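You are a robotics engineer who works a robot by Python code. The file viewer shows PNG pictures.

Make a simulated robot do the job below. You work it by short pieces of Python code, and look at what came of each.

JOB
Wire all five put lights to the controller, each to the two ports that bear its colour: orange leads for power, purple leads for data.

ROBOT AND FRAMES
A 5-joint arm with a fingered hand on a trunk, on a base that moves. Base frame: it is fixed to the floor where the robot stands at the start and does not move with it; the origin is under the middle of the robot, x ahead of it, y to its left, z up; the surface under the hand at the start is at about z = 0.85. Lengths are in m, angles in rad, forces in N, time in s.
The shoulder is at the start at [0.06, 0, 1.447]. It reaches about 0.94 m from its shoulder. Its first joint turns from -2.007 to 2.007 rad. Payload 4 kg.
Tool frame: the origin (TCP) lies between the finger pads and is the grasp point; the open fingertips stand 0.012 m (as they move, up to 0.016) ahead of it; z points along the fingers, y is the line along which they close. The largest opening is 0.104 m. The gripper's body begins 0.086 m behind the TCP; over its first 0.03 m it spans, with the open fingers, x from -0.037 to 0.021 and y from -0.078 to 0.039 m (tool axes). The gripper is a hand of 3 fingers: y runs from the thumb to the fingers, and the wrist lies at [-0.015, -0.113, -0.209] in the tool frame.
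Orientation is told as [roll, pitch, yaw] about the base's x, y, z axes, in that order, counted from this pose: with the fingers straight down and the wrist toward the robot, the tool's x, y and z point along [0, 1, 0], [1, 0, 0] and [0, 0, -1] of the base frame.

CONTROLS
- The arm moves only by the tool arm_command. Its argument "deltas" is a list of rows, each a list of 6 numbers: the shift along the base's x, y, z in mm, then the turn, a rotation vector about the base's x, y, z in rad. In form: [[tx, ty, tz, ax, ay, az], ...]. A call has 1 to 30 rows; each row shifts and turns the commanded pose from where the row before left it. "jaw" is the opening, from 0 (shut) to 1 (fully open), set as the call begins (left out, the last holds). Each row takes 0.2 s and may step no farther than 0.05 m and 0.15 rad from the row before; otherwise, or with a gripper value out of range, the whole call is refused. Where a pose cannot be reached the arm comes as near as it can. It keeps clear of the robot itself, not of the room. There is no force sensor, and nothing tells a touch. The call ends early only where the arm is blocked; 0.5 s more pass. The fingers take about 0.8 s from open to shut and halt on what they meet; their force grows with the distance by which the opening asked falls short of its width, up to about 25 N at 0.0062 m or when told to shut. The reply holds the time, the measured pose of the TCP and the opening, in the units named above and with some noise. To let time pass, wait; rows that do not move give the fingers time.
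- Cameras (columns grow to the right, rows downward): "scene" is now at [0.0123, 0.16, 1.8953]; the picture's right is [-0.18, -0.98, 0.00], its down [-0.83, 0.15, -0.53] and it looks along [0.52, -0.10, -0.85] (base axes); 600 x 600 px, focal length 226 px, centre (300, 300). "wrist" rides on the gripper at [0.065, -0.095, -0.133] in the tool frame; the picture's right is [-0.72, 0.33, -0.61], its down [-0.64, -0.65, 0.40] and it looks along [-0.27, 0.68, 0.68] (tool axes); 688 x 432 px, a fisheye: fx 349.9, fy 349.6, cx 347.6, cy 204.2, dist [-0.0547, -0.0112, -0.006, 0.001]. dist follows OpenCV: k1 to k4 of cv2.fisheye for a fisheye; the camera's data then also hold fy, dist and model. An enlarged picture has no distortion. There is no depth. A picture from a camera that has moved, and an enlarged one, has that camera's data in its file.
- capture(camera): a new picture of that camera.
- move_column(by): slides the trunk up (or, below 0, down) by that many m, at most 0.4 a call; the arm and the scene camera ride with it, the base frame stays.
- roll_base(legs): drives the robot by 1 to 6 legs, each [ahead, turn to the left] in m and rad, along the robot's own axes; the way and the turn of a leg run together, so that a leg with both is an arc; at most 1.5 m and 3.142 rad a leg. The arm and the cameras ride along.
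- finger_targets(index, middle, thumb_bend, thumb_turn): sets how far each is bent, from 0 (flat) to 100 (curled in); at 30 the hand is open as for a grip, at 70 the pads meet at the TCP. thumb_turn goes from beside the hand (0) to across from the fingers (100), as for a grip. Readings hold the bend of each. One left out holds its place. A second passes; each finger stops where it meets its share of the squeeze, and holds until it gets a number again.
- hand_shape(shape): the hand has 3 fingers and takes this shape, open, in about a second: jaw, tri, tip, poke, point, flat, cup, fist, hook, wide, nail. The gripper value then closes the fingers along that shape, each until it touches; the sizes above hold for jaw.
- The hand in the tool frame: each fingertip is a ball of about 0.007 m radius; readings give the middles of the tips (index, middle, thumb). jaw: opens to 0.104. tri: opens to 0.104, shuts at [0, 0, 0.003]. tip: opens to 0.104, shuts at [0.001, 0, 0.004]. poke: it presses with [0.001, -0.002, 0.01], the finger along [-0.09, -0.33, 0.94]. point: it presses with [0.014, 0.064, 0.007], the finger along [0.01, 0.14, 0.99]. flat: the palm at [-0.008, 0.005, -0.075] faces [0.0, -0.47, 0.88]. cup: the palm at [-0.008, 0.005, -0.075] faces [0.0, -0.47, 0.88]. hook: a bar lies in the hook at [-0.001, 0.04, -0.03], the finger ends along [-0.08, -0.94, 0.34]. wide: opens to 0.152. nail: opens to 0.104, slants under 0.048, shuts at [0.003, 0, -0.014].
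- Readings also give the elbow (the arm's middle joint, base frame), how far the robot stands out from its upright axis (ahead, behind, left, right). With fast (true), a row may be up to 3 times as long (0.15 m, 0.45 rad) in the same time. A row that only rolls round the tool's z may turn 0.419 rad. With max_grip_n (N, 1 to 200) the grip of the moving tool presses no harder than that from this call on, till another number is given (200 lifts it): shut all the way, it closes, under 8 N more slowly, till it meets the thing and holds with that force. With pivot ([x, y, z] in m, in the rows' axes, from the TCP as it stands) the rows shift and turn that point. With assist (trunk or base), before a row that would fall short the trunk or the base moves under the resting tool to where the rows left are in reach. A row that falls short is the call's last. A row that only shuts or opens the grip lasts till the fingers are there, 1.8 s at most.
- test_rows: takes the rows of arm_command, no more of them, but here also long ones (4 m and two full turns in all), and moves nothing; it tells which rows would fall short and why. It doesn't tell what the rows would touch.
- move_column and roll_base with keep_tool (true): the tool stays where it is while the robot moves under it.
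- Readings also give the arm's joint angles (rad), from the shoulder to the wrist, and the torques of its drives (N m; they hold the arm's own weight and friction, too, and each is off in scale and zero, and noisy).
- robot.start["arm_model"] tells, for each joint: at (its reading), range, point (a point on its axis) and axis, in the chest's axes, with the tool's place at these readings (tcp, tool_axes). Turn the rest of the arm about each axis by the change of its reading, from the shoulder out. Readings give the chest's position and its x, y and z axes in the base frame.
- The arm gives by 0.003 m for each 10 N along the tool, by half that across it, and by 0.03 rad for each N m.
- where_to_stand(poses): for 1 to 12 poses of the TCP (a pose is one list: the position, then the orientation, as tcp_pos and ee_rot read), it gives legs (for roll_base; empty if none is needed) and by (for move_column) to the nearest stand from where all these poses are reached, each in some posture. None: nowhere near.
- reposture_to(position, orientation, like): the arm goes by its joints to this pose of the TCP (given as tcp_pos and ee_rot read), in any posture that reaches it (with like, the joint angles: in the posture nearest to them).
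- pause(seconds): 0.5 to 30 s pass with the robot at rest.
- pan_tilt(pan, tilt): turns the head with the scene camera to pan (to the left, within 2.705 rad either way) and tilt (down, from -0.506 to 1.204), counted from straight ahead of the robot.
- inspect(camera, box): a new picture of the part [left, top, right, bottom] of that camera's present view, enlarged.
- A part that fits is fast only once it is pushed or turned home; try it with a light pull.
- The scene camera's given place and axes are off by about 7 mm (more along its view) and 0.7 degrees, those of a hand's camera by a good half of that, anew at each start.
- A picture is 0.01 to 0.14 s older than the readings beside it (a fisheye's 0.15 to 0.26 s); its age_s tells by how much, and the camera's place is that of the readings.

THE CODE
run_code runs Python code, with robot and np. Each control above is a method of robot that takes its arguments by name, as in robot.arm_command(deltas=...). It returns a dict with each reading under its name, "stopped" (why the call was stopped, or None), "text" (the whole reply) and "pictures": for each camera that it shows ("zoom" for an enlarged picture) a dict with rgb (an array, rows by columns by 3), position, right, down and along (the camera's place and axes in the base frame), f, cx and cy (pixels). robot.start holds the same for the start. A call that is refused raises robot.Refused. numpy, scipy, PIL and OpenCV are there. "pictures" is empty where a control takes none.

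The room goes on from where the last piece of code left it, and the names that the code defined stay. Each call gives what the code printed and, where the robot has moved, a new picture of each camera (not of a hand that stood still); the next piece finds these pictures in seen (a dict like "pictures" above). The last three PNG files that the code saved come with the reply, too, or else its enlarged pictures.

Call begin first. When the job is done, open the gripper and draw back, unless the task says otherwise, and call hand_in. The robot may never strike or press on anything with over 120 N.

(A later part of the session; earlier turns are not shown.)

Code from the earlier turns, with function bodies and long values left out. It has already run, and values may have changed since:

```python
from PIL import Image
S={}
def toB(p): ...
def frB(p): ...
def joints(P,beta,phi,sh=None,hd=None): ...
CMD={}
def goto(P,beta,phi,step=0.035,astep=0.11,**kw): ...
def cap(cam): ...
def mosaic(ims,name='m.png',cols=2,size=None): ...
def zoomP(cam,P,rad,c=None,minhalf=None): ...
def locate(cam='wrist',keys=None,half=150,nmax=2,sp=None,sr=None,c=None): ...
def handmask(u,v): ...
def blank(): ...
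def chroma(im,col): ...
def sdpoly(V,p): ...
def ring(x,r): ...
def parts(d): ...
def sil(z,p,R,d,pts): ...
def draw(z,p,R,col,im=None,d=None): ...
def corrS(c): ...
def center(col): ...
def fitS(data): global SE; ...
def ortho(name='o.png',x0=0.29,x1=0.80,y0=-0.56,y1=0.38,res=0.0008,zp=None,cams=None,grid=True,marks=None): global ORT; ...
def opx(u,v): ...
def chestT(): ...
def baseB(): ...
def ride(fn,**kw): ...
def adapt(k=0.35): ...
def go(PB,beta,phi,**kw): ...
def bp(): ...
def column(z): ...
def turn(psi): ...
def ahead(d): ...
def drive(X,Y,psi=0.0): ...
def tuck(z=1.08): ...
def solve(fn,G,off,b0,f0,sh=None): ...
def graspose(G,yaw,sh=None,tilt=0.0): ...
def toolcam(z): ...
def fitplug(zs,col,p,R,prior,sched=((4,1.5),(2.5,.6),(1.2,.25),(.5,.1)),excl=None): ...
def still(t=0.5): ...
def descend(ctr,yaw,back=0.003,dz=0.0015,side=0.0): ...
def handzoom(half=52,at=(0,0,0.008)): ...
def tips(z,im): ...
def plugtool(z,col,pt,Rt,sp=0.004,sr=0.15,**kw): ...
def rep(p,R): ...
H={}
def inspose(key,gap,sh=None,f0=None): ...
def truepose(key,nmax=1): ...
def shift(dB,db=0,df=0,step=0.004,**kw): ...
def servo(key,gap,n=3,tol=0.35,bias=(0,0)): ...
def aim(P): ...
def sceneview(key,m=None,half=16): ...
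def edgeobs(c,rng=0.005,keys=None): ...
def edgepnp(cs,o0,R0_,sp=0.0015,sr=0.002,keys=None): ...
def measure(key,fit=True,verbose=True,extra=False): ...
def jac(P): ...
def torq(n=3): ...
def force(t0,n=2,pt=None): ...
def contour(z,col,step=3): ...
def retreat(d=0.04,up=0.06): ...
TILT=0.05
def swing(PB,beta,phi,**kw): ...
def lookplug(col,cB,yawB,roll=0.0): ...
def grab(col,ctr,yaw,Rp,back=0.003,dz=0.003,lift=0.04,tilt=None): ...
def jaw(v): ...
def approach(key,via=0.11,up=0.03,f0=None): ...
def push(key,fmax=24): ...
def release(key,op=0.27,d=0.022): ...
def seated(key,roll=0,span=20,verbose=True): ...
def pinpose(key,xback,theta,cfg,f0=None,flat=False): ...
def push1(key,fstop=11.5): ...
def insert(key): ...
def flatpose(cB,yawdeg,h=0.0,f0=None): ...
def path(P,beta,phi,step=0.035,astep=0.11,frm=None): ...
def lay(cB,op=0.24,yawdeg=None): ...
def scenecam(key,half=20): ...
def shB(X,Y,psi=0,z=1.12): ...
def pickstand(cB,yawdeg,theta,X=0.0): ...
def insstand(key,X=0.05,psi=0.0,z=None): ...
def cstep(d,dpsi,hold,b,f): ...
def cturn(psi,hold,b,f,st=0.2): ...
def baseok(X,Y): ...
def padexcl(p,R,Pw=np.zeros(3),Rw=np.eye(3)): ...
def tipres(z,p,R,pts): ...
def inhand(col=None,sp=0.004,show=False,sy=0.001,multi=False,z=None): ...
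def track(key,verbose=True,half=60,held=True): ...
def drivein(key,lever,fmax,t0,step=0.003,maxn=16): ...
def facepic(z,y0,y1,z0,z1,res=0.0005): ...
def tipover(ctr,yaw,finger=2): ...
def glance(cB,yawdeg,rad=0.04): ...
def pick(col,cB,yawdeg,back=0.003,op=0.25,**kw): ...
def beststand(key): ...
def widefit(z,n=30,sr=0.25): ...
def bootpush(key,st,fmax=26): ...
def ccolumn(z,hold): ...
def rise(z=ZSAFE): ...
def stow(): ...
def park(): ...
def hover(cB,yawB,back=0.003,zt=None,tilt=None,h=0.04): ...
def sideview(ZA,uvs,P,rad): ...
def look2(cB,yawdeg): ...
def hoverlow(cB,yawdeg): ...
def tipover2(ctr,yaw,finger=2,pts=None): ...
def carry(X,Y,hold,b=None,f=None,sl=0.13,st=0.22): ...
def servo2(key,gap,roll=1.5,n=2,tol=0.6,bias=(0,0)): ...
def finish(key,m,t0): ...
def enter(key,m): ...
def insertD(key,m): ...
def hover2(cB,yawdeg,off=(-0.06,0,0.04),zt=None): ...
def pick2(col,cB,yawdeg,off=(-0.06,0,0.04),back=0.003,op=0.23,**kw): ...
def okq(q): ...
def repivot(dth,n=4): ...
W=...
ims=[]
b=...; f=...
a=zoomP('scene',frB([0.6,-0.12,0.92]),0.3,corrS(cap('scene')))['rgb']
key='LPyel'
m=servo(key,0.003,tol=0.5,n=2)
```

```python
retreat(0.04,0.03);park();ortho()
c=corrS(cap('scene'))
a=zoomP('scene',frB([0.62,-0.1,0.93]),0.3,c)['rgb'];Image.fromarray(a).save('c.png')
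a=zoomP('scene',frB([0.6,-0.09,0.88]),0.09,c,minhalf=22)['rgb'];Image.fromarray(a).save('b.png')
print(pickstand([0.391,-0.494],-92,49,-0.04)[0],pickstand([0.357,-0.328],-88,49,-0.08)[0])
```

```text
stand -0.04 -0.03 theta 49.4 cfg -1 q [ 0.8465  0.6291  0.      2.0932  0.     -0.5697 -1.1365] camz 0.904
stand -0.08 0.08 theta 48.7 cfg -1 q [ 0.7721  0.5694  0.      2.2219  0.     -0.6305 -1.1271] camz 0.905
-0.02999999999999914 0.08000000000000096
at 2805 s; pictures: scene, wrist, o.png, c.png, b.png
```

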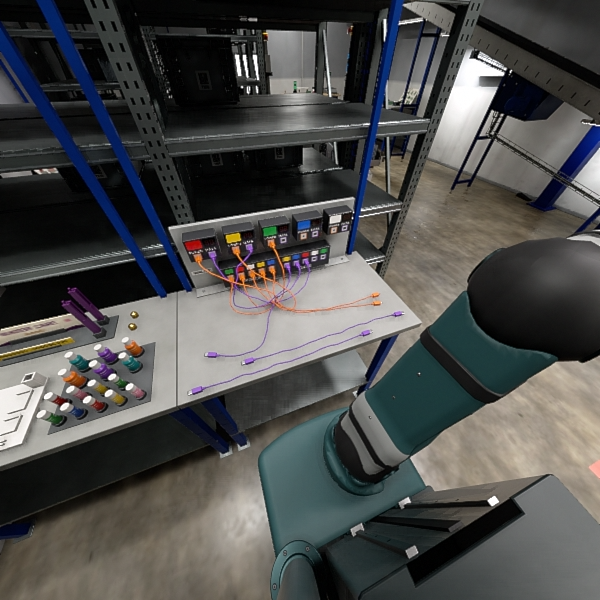

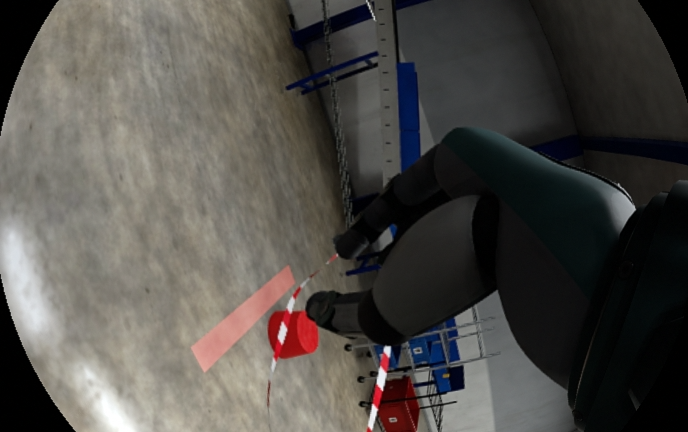

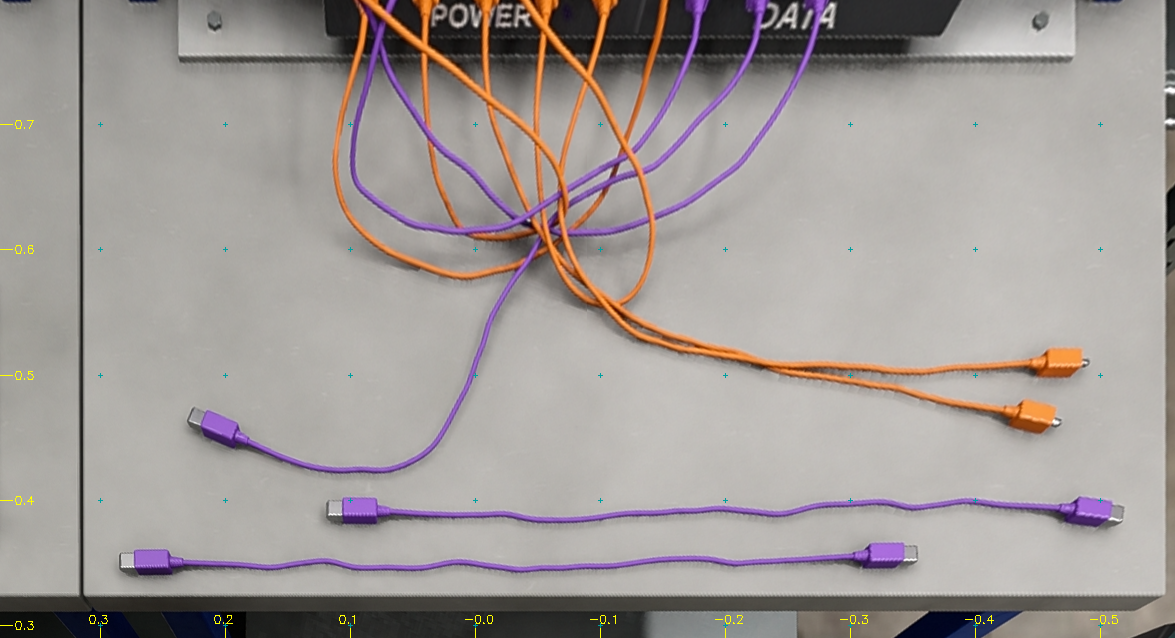

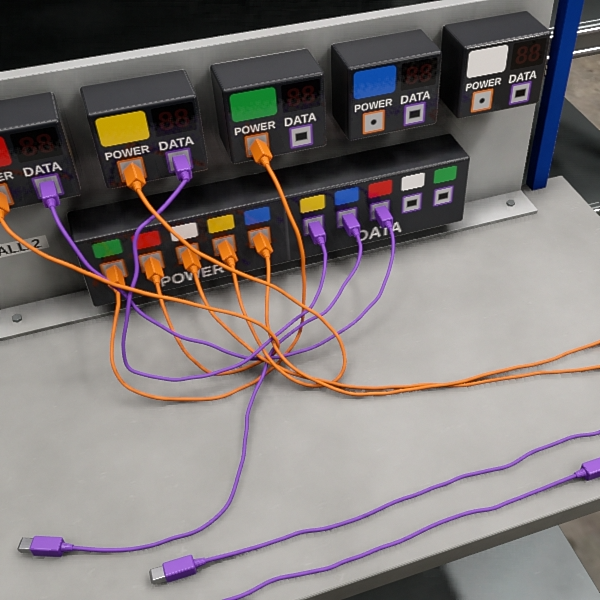

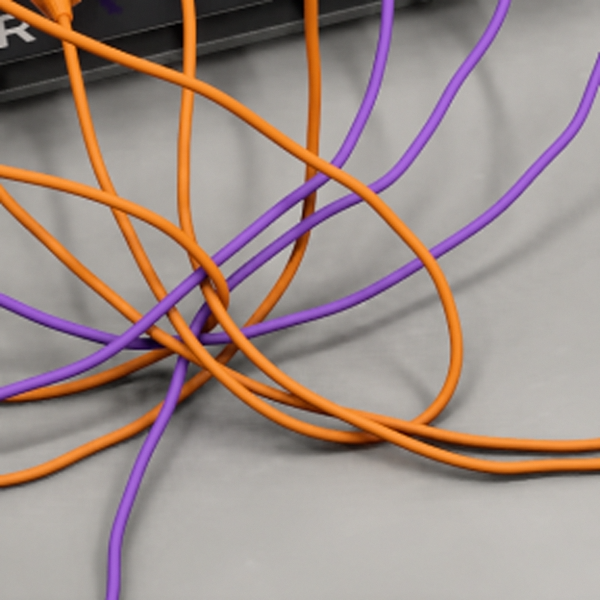

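```python
stow();drive(-0.04,-0.03,0.0)
pick('D',[0.391,-0.493],-92,back=0.003,op=0.23)
mosaic([H['look'],H['im']],cols=2,size=500)
print(beststand('CDwht'))
```

```text
base [-0.0398 -0.0288  0.0089] [-0.0257, -0.0376, 0.376] [-0.0268, -0.0412, 1.0703]
grasp theta 49.5 cfg -1 q [ 0.8555  0.6286  0.      2.0928  0.     -0.5701 -1.1381] cam z 0.903
plug [ 0.3907 -0.4881  0.8581] yaw -98.0 tilt [-0.2  0.9] 214 0.053
down to -0.0005 F [-1.3  1.3  1.5]
expected [-11.8358  -0.2725  15.7662]
[-11.431   -0.1364  16.3526] n 160 0.046 width 0.0113
held: theta 37.9 skew 0.8 roll -0.4 pinch in plug frame [-17.7875   0.3124   2.6775]
insert stand 0.05 -0.977 q None cam [ 0.5965 -0.3762  0.9978]
insert stand 0.075 -0.948 q None cam [ 0.5965 -0.3762  0.9978]
insert stand 0.1 -0.918 q [-0.858   1.3435  0.      0.3427  0.      0.5763 -0.9293] cam [ 0.5965 -0.3761  0.9979]
insert stand 0.125 -0.889 q [-0.8575  1.0577  0.      0.8954  0.      0.3096 -0.9298] cam [ 0.5965 -0.3761  0.9979]
(0.125, -0.8888301261923026, array([-0.8575,  1.0577,  0.    ,  0.8954,  0.    ,  0.3096, -0.9298]))
at 2837 s; pictures: scene, wrist, m.png
```

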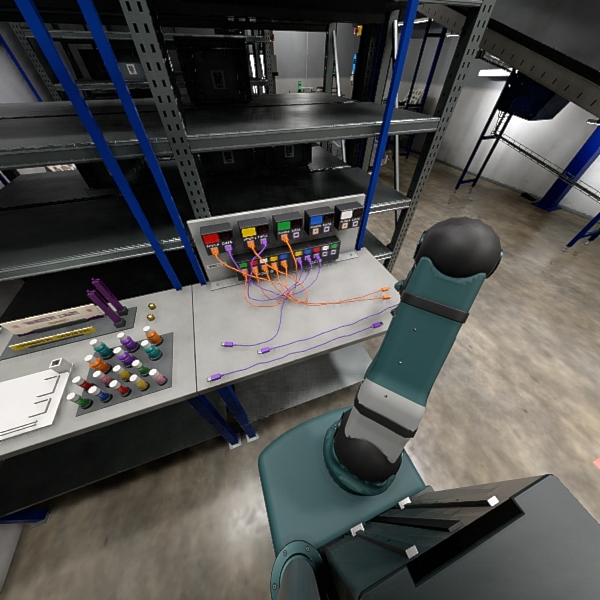

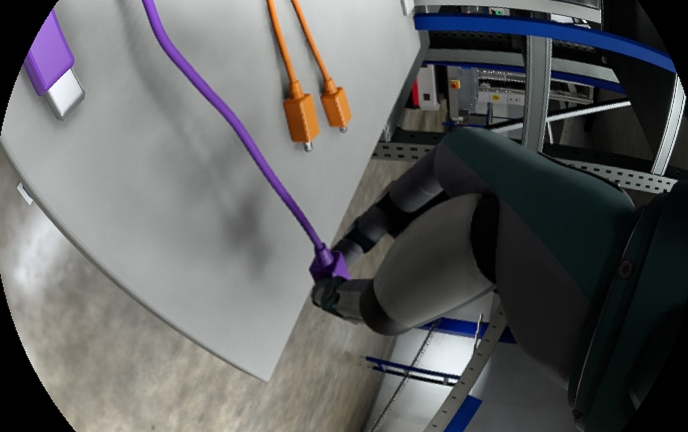

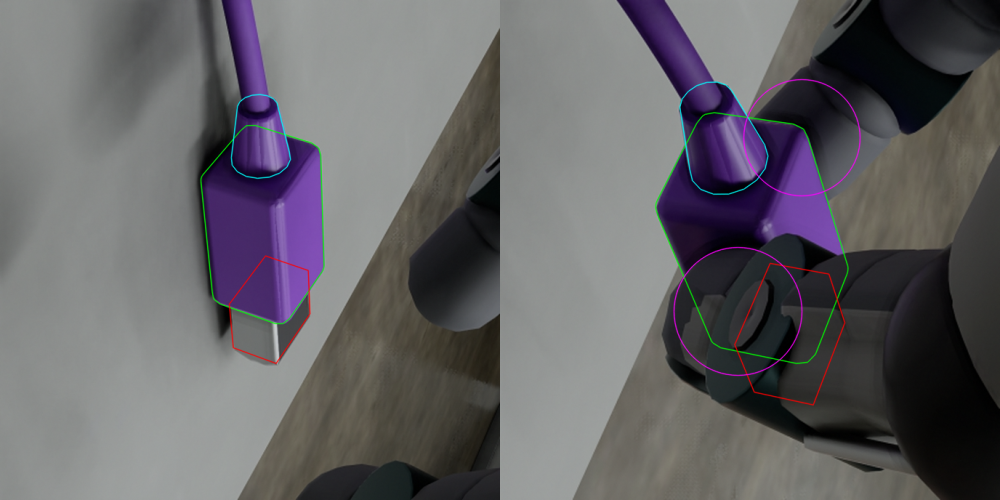

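```python
def regrip(cB,yawdeg,lo=45,hi=54):
    lay(cB,op=0.23,yawdeg=yawdeg);hoverlow(cB,yawdeg)
    ctr,yaw,im,Rp,i=lookplug('D',cB,np.radians(yawdeg));H['look']=im;H['nref']=0
    g=graspose(ctr,yaw,tilt=TILT);print('theta would be',g['theta'])
    assert lo<g['theta']<hi and i['n']>140
    grab('D',ctr,yaw,Rp,0.003)
regrip([0.391,-0.484],-92)
mosaic([H['look'],H['im']],cols=2,size=500)
print(beststand('CDwht'))
```

```text
lay rpy [ -7.5  -0.6 -92.9] 0.7760611875421846 -1.0494260347165492
laid at 0.001
grasp theta 48.2 cfg -1 q [ 0.8459  0.613   0.      2.109   0.     -0.5543 -1.1191] cam z 0.907
plug [ 0.3888 -0.484   0.858 ] yaw -93.3 tilt [-0.2  0.2] 206 0.05
theta would be 46.20225428314331
down to -0.0005 F [-1.3  0.4  1.3]
expected [-10.0526  -0.2411  17.2422]
[-9.7828 -2.0083 17.5399] n 131 0.033 width 0.0087
held: theta 45.8 skew 0.3 roll 0.0 pinch in plug frame [-17.3468  -0.39     2.5817]
insert stand 0.05 -0.884 q [-0.7947  1.2757  0.      0.5283  0.      0.3615 -1.0508] cam [ 0.5893 -0.3761  0.9773]
insert stand 0.075 -0.859 q [-0.7943  1.0669  0.      0.9333  0.      0.1654 -1.0512] cam [ 0.5893 -0.3761  0.9773]
(0.075, -0.8585234217685213, array([-0.7943,  1.0669,  0.    ,  0.9333,  0.    ,  0.1654, -1.0512]))
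at 2863 s; pictures: scene, wrist, m.png
```

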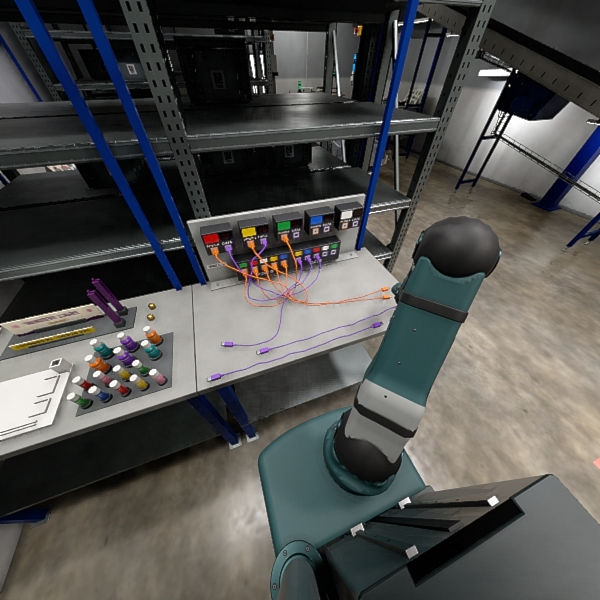

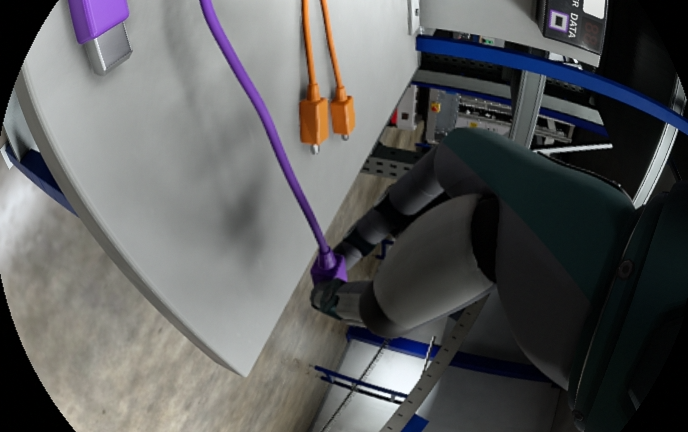

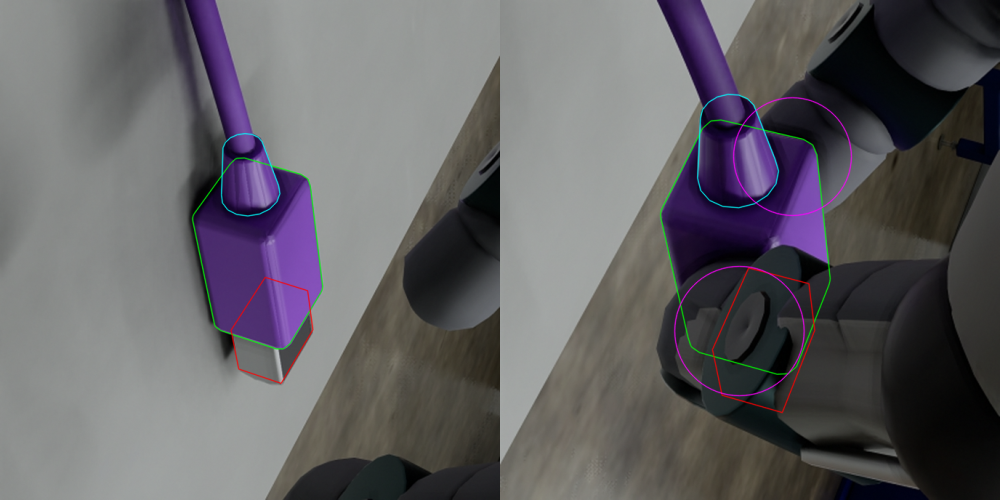

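```python
hold=[0.52,-0.37,0.97]
go([0.42,-0.45,0.95],*bp(),step=0.015)
carry(0.075,-0.865,hold,0.6,-1.05)
inhand(show=True);I=inspose('CDwht',0);print(I['roll'],I['q'])
aim(frB([0.6,-0.2,0.9]));still()
```

```text
base [ 0.0763 -0.8643 -0.0027]
[-11.4339  -2.3026  17.3233] n 131 0.042 width 0.0086
held: theta 43.3 skew -0.7 roll 3.1 pinch in plug frame [-18.3148  -0.3793   2.8028]
-3.2807465514878715 [-0.81    1.0636  0.      0.9304  0.      0.1882 -1.0194]
at 2973 s; pictures: scene, wrist, 4242_zoom.png
```

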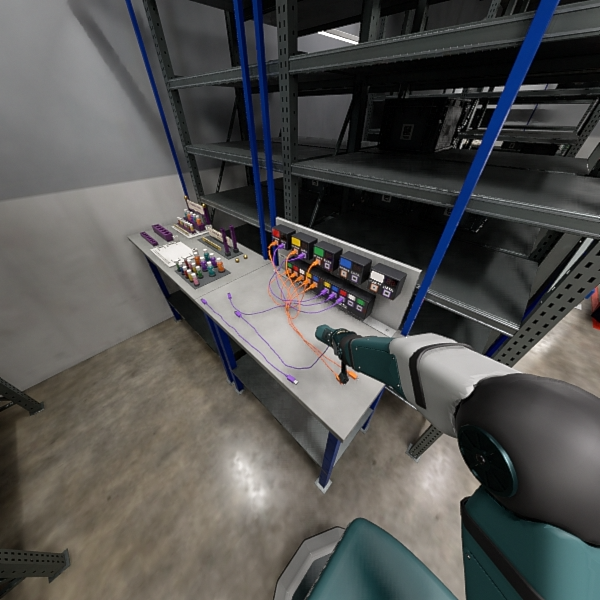

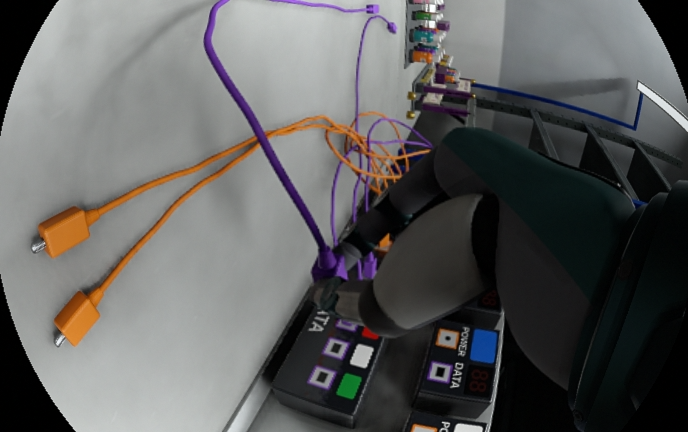

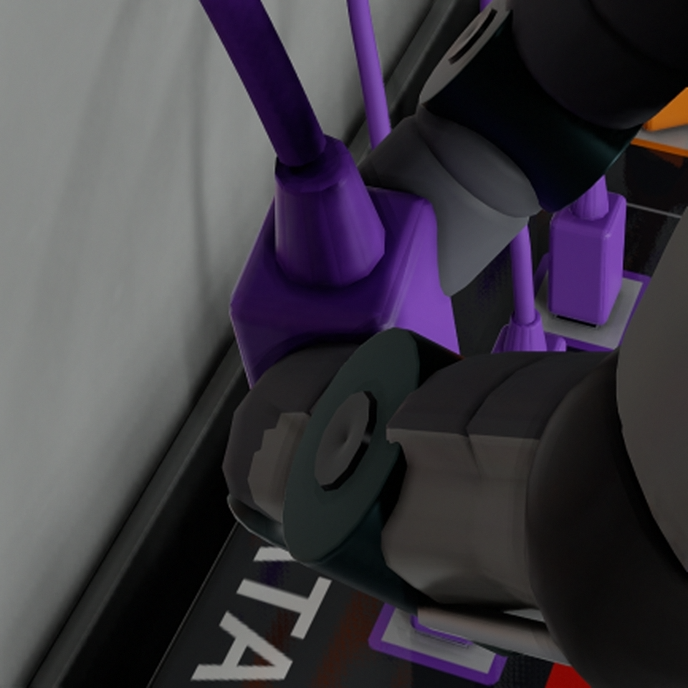

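```python
key='CDwht'
approach(key,via=0.10,up=0.02)
m=servo2(key,0.004,roll=-1.0);rep(H['pt'],H['Rt'])
Image.fromarray(H['im']).save('v.png')
```

```text
roll -3.4 e 0.0593 q [-0.8078  1.0677  0.      0.9229  0.      0.1929 -1.0216] cam [ 0.5813 -0.375   0.9805]
tip [-13.29   1.76  -1.07] front [-25.29   1.87  -1.18] rpy [-2.  -0.5 -0.5] edges 54 0.61 fit 124 off [-1.5  1.5 -0.6]
tip [-3.71  0.94 -0.48] front [-15.69   0.91  -1.19] rpy [-1.  -3.4  0.2] edges 62 0.57 fit 134 off [-1.2  2.4 -1. ]
tip [-4.17 -0.55 -0.11] front [-16.15  -0.58  -0.83] rpy [-1.  -3.5  0.2] edges 62 0.61 fit 134 off [-1.4  1.8 -1.1]
held: theta 43.7 skew -1.1 roll 1.1 pinch in plug frame [-17.909   -0.4431   2.8556]
at 2981 s; pictures: scene, wrist, v.png
```

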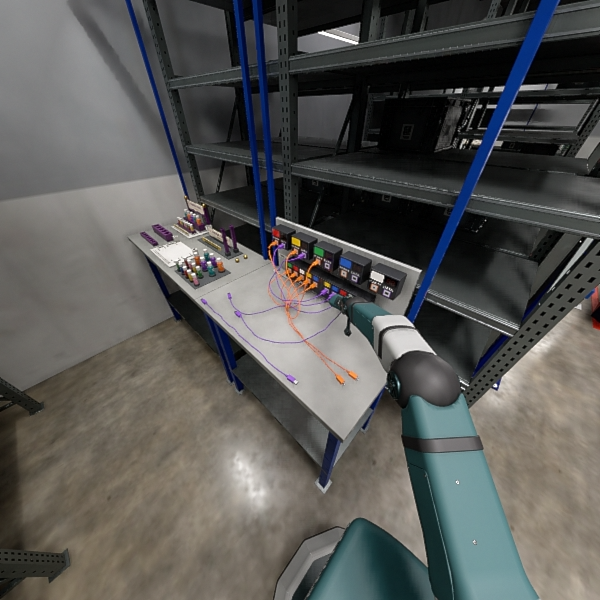

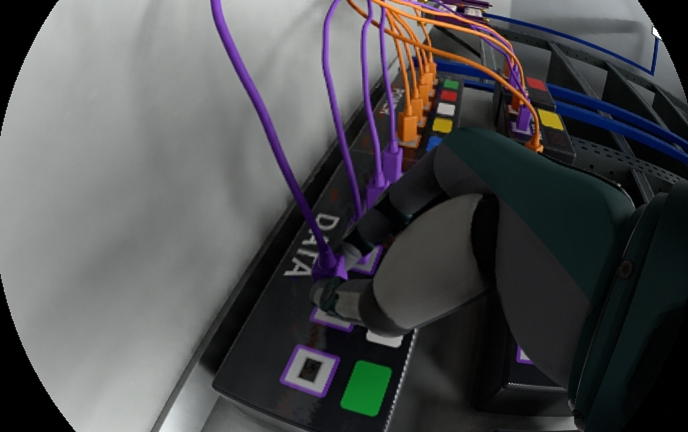

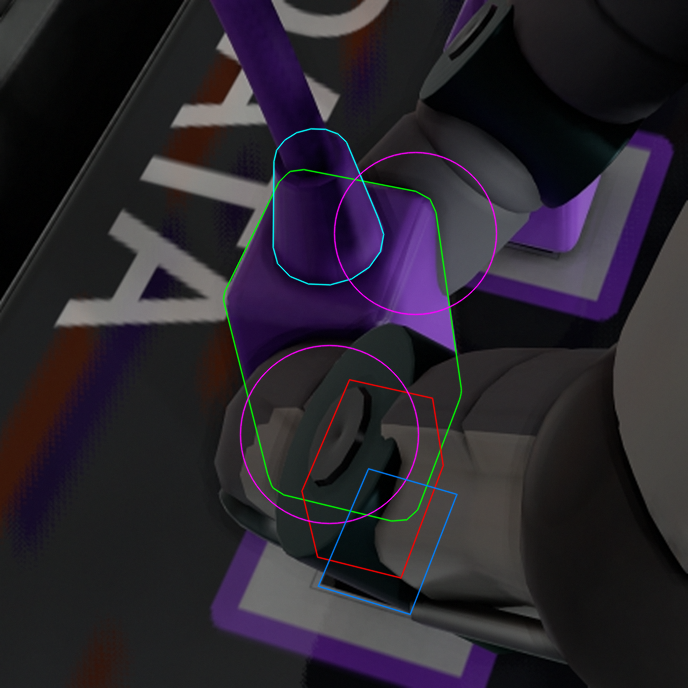

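```python
print(insertD(key,m))
```

```text
[-0.1 -0.3  0.4] [ 0.9  0.  -0.2] [ 1.7 -0.7  0.9] [ 3.6 -0.1 -0.1] 
tip [ 2.48  0.32 -0.29] front [-9.51  0.75 -0.47] rpy [-1.1 -0.8 -2. ] edges 61 0.63 fit 142 off [-2.3  2.3 -0.1]
2.5 [0. 0.] F [ 5.4 -0.6 -0. ]   x -8.41 rpy [-1.4 -0.5 -1.2] n 116
2.5 [-0.3  0. ] F [ 5.6 -0.6 -0.2]   x -6.27 rpy [-1.2 -0.3  0.3] n 117
2.5 [0. 0.] F [ 8.1 -1.2  0.2]   x -5.2 rpy [-1.3 -0.1 -0.1] n 122
2.5 [-0.  0.] F [10.8 -1.4  0.3]   x -4.17 rpy [-1.4  0.3 -1.4] n 115
2.5 [-0.3 -0. ] F [ 8.5 -1.   0.1]   x -0.29 rpy [-1.5  0.3 -0.7] n 107
2.5 [-0. -0.] F [11.2 -0.   0.2]   x 0.17 rpy [-1.5  0.5 -0.5] n 104
pull [-4.3 -1.  -1.1]   x 0.53 rpy [-2.8 -0.8 -0.3] n 119
CDwht SEAT front [-0.22 -0.02  0.19] rpy [-2.  -0.9  0.1] n 176 0.036 edges 78
True
at 3011 s; pictures: scene, wrist, m.png
```

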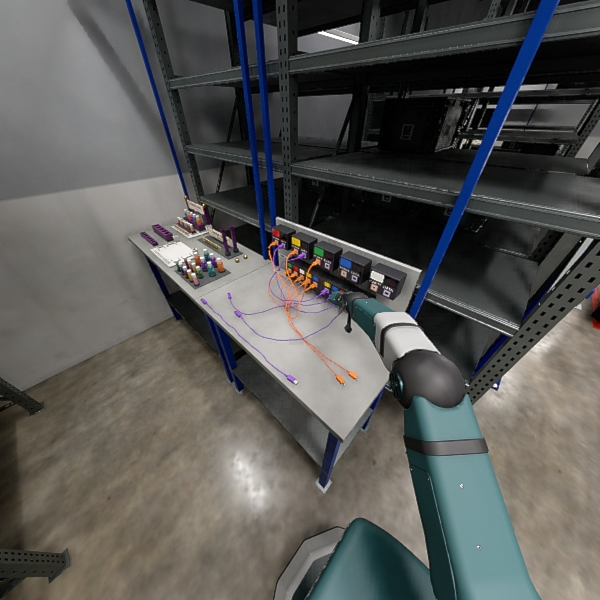

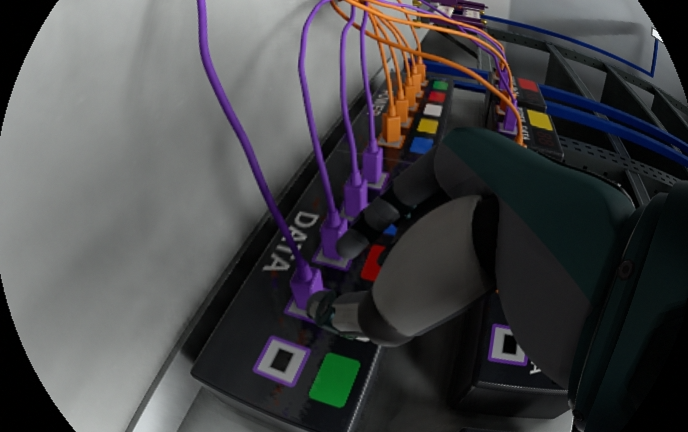

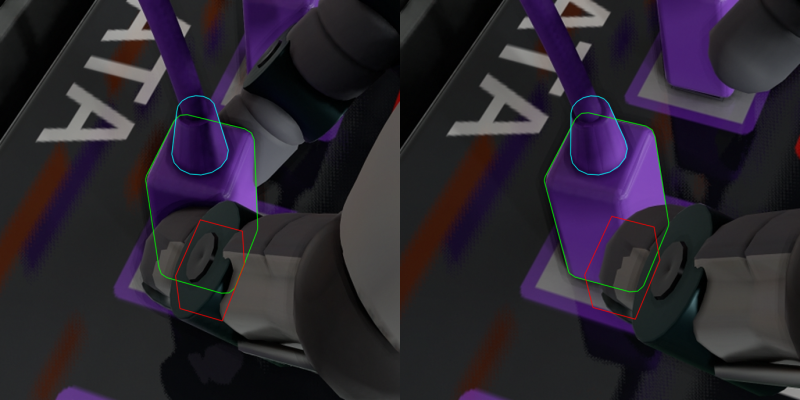

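```python
b,f=bp();goto(CMD['p']-CMD['R']@np.array([0,0,0.025]),b,f,step=0.01);ims=[]
shift([-0.01,0.04,0.0]);st=seated('CDred');ims.append(st['im'])
shift([-0.005,0.04,0.0]);st=seated('CDblu');ims.append(st['im'])
st=seated('CDyel');ims.append(st['im'])
mosaic(ims,cols=3,size=460);print(toB(CMD['p']),S['joint angles'])
```

```text
CDred SEAT front [-0.92 -0.23  0.44] rpy [-1.  -0.5 -0.9] n 237 0.032 edges 120
CDblu SEAT front [-0.69 -0.17  0.31] rpy [-0.6 -0.4 -0.7] n 202 0.034 edges 108
CDyel SEAT front [-1.32 -0.1   0.32] rpy [ 0.  -0.3 -2. ] n 238 0.044 edges 103
[ 0.6743 -0.2066  0.9646] [-0.913, 1.091, 0.0, 0.812, 0.0, 0.216, -1.002]
at 3018 s; pictures: scene, wrist, m.png
```

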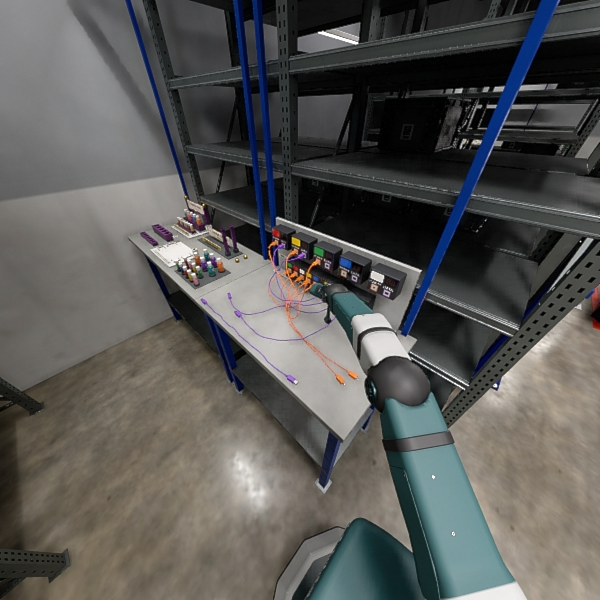

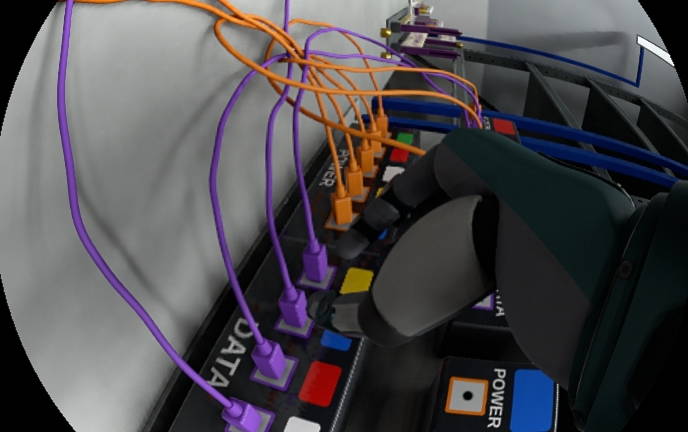

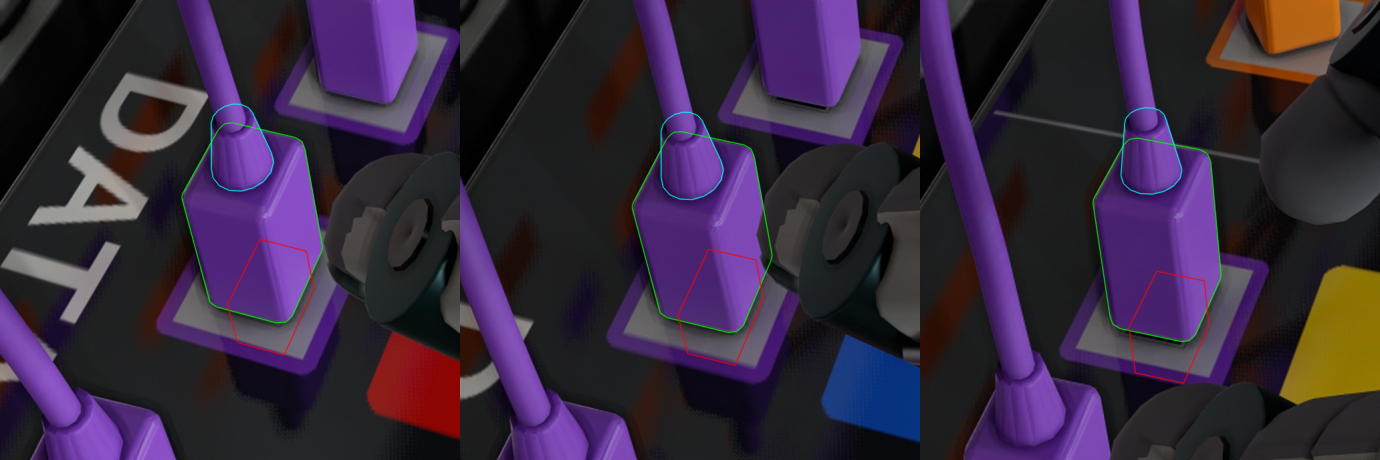

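```python
print(joints(frB([0.705,-0.155,0.925]),*bp()))
```

```text
None
at 3018 s; pictures: none, as the robot has not moved
```

```python
ims=[]
for k in ('CPblu','CPyel','CPwht','CPred','CPgrn'):
    try:st=seated(k,40,50);ims.append(st['im'])
    except Exception as e:print(k,e)
mosaic(ims,cols=3,size=460)
```

```text
CPblu SEAT front [-0.45  0.12  0.27] rpy [56.3 -1.5 -1.2] n 140 0.061 edges 109
CPyel SEAT front [-0.37 -0.03 -0.04] rpy [65.2 -2.  -0.4] n 116 0.056 edges 118
CPwht SEAT front [-0.12 -0.01  0.11] rpy [56.1 -0.9 -0.4] n 107 0.045 edges 113
CPred SEAT front [-0.61 -0.1  -0.09] rpy [49.9 -2.  -0.5] n 57 0.054 edges 105
CPgrn SEAT front [-0.79 -0.04  0.01] rpy [67.6 -1.4 -1.5] n 117 0.037 edges 95
at 3021 s; pictures: scene, wrist, m.png
```

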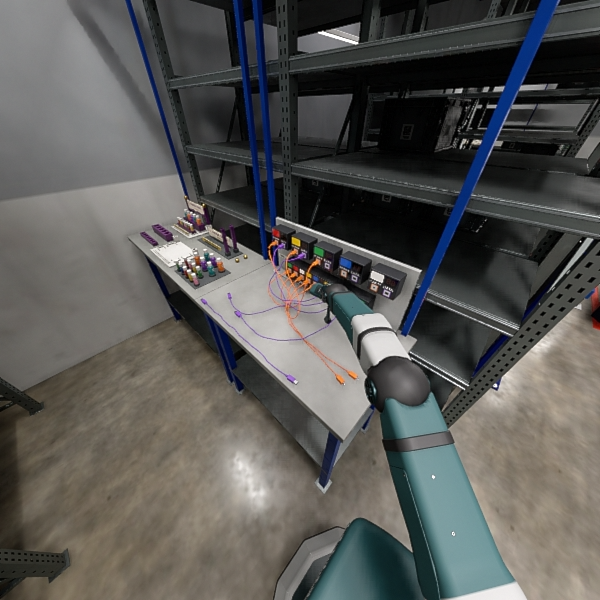

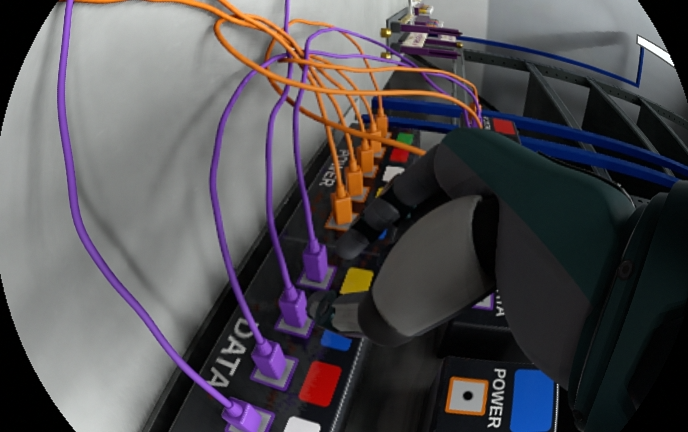

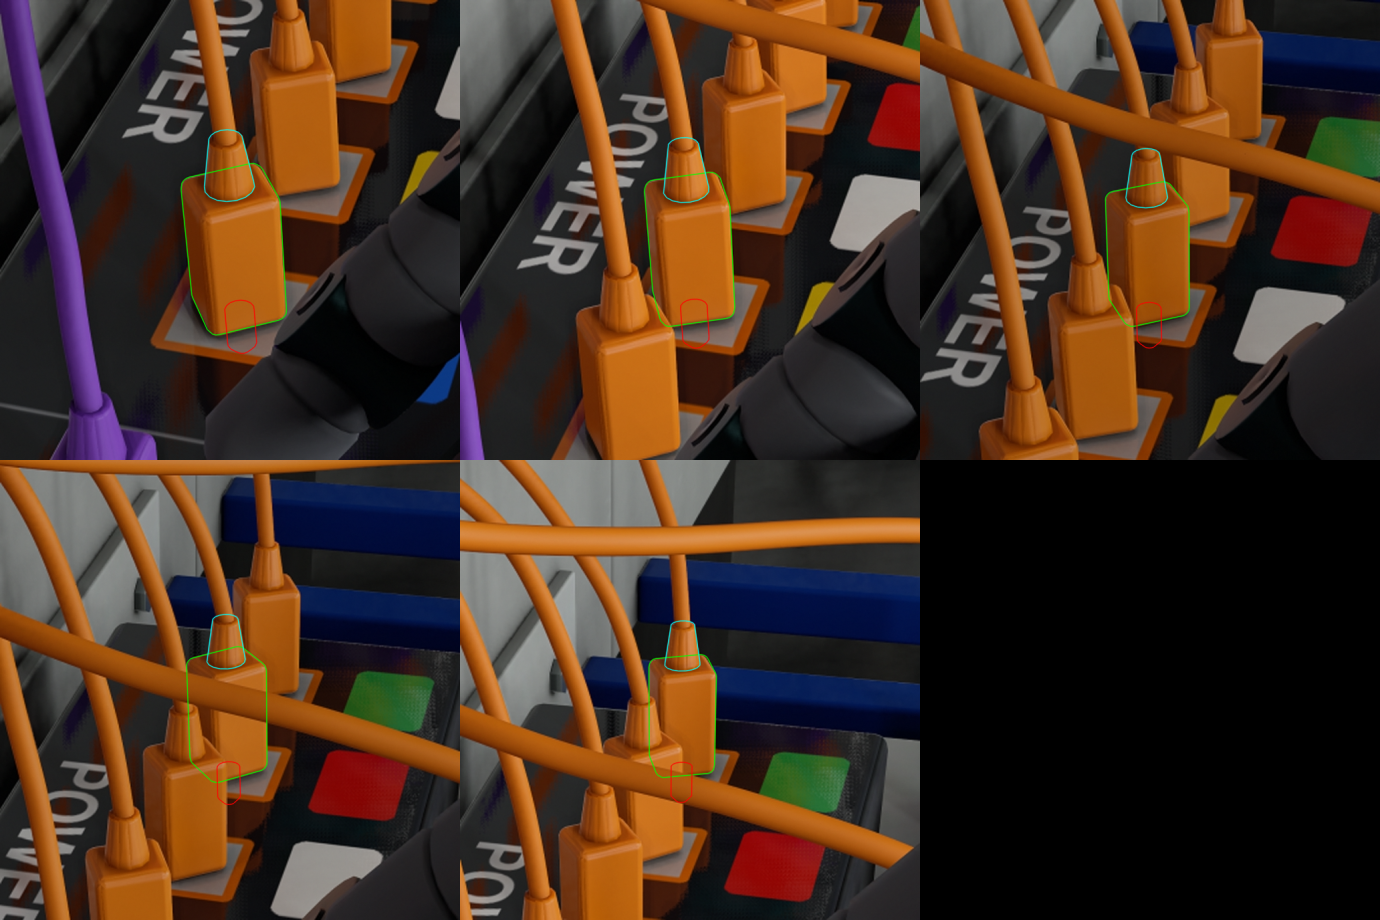

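```python
b,f=bp();p=toB(CMD['p']);go([0.63,-0.27,1.0],b,f,step=0.015);stow()
Y,g=pickstand([0.357,-0.326],-89,49,-0.08)
ahead(-0.10);drive(-0.08,Y,0.0);park();ortho()
```

```text
stand -0.08 0.1 theta 49.4 cfg -1 q [ 0.7943  0.5898  0.      2.1811  0.     -0.6186 -1.1368] camz 0.904
base [-0.0813  0.1025  0.008 ] [-0.1115, 0.0675, 0.374] [-0.1128, 0.0663, 1.0705]
at 3053 s; pictures: scene, wrist, o.png
```

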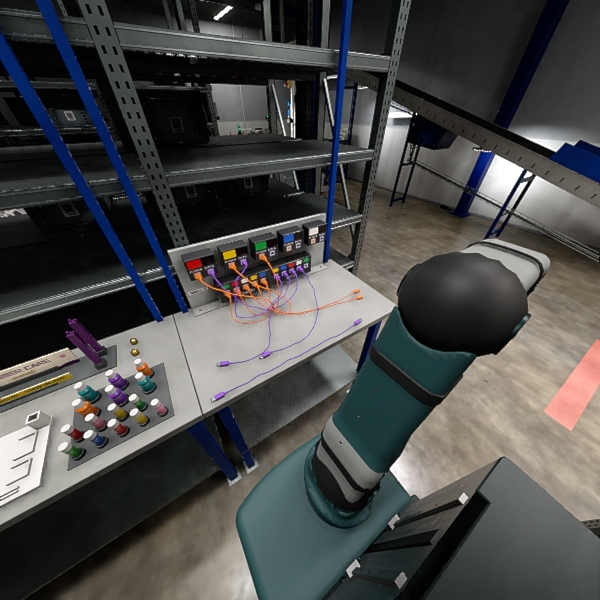

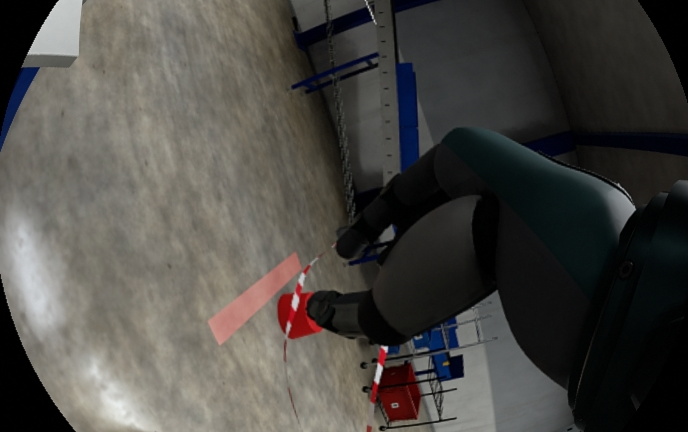

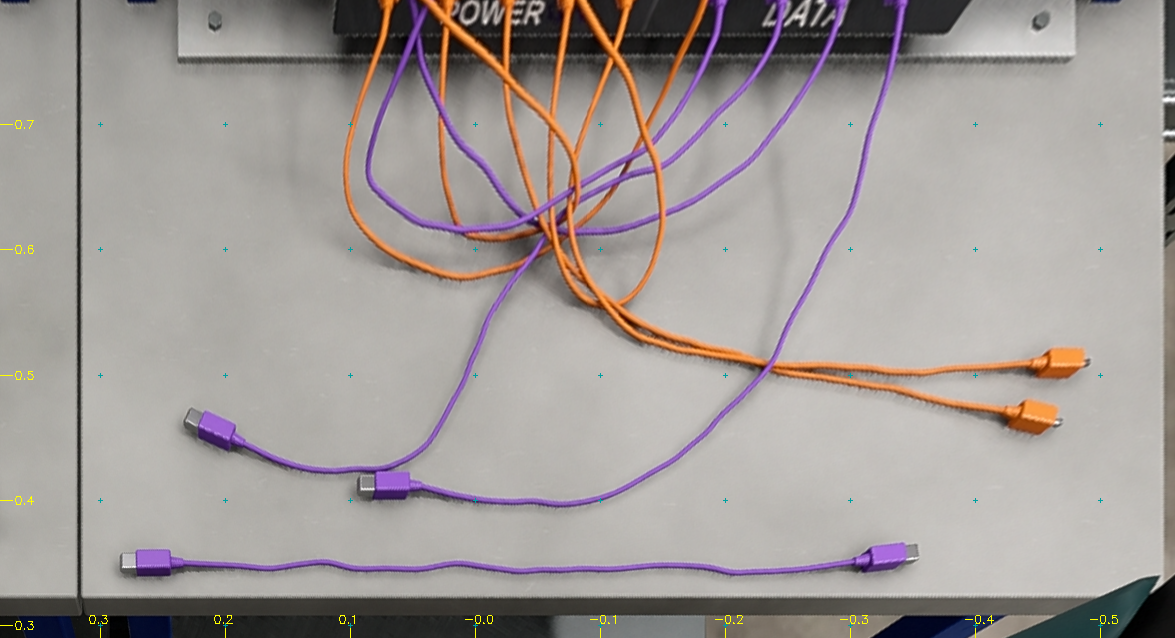

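```python
cB=opx(888,556);print(cB)
Y,g=pickstand(cB,-83,48,-0.11)
stow();drive(-0.11,Y,0.0)
def pickD(cB,yawdeg,lo=44,hi=54,zt=None):
    jaw(0.23);hover(cB,np.radians(yawdeg),zt=zt)
    r0=lookplug('D',cB,np.radians(yawdeg));r1=lookplug('D',cB,np.radians(yawdeg),roll=np.pi/2);H['look']=r0[2];H['nref']=0
    g=graspose(r0[0],r0[1],tilt=TILT);print('theta would be',round(g['theta'],1),g['q'])
    if r0[4]['n']>max(140,r1[4]['n']) and lo<g['theta']<hi:
        grab('D',r0[0],r0[1],r0[3],0.003);mosaic([H['look'],H['im']],cols=2,size=500);return True
    mosaic([r0[2],r1[2]],cols=2,size=500);H['r0'],H['r1']=r0,r1;return False
print(pickD(cB,-83))
```

```text
[ 0.3552 -0.3304]
stand -0.11 0.03 theta 47.3 cfg -1 q [ 0.674   0.543   0.      2.2573  0.     -0.6212 -1.1057] camz 0.909
base [-0.1092  0.0302  0.0008] [-0.1112, -0.0108, 0.369] [-0.1127, -0.0112, 1.0701]
grasp theta 47.4 cfg -1 q [ 0.6765  0.542   0.      2.2596  0.     -0.6244 -1.108 ] cam z 0.909
plug [ 0.3533 -0.3237  0.8585] yaw -82.7 tilt [-0.1 -0.5] 204 0.051
plug [ 0.3534 -0.3237  0.8582] yaw -86.4 tilt [ 2.5 57.2] 150 0.062
theta would be 47.6 [ 0.6726  0.5399  0.      2.273   0.     -0.6384 -1.1111]
down to -0.0005 F [-0.5  0.3  0.7]
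expected [-9.7239 -0.2736 17.4713]
[-8.8279 -2.2828 18.7491] n 128 0.041 width 0.0113
held: theta 47.7 skew -3.4 roll -3.2 pinch in plug frame [-17.9986   0.2834   2.9097]
True
at 3086 s; pictures: scene, wrist, m.png
```

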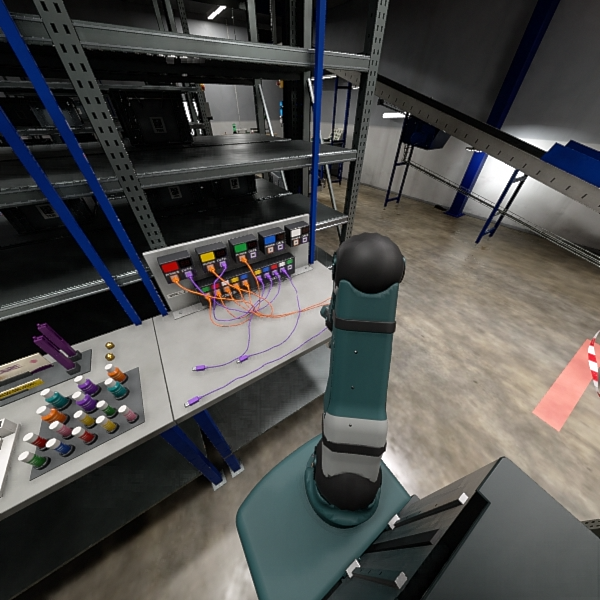

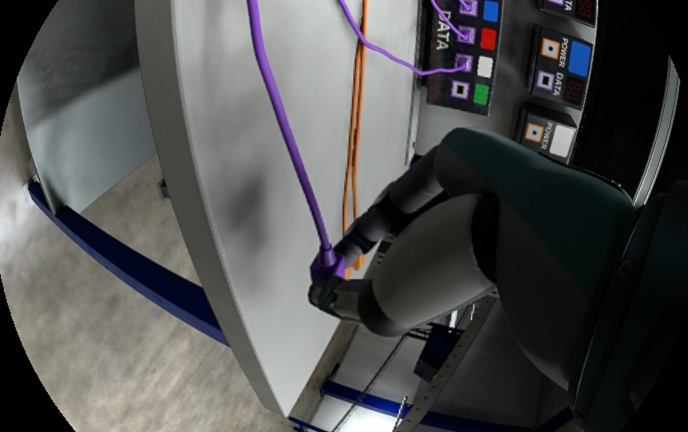

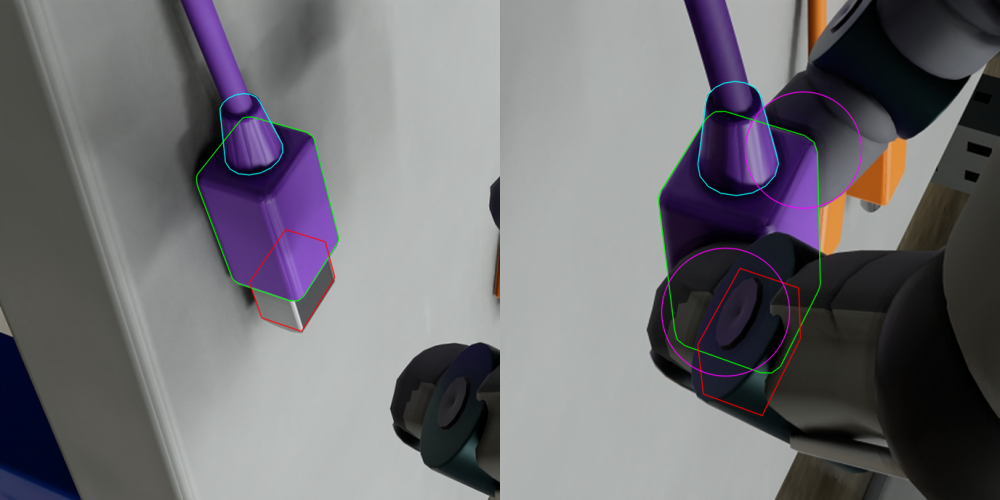

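```python
b,f=bp();print(joints(frB([0.41,-0.57,0.90]),b,f))
go([0.385,-0.45,0.90],b,f,step=0.012);go([0.41,-0.57,0.90],b,f,step=0.012);inhand(show=True)
X,Y,q=beststand('CDgrn')
hold=[0.52,-0.42,0.97]
go([0.47,-0.52,0.96],b,f,step=0.015)
carry(X,Y-0.01,hold,0.6,-1.05)
inhand(show=True);I=inspose('CDgrn',0);print(I['roll'],I['q'])
aim(frB([0.6,-0.2,0.9]));still()
```

```text
[ 0.8865  0.8739  0.      1.3985  0.     -0.0913 -1.1033]
[-9.3205 -1.847  18.9847] n 144 0.03 width 0.0113
held: theta 47.5 skew -2.6 roll -2.5 pinch in plug frame [-18.8645   0.4413   3.2374]
insert stand 0.05 -0.946 q None cam [ 0.592  -0.4254  0.9783]
insert stand 0.075 -0.92 q [-0.8115  1.1206  0.      0.8246  0.      0.233  -1.1123] cam [ 0.592  -0.4253  0.9783]
insert stand 0.1 -0.893 q [-0.8111  0.9722  0.      1.1106  0.      0.0956 -1.1128] cam [ 0.592  -0.4253  0.9784]
resync [-0.4048  4.9548  1.66  ]
base [ 0.1016 -0.9017 -0.0012]
BAD in-hand fit {'n': 44, 'med': 0.17, 'sd': array([ 0.5077,  0.8004,  1.1156, 26.7518, 16.8392, 21.9068]), 'cost': np.float64(5.978745365326999)}
[-11.2329  -1.9263  19.6883] n 44 0.17 width 0.0105
held: theta 45.3 skew -0.1 roll 0.3 pinch in plug frame [-19.7639   0.4385   3.4634]
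0.27372120689028573 [-0.828   0.9704  0.      1.1207  0.      0.0794 -1.0976]
at 3220 s; pictures: scene, wrist, 4423_zoom.png, 4512_zoom.png
```

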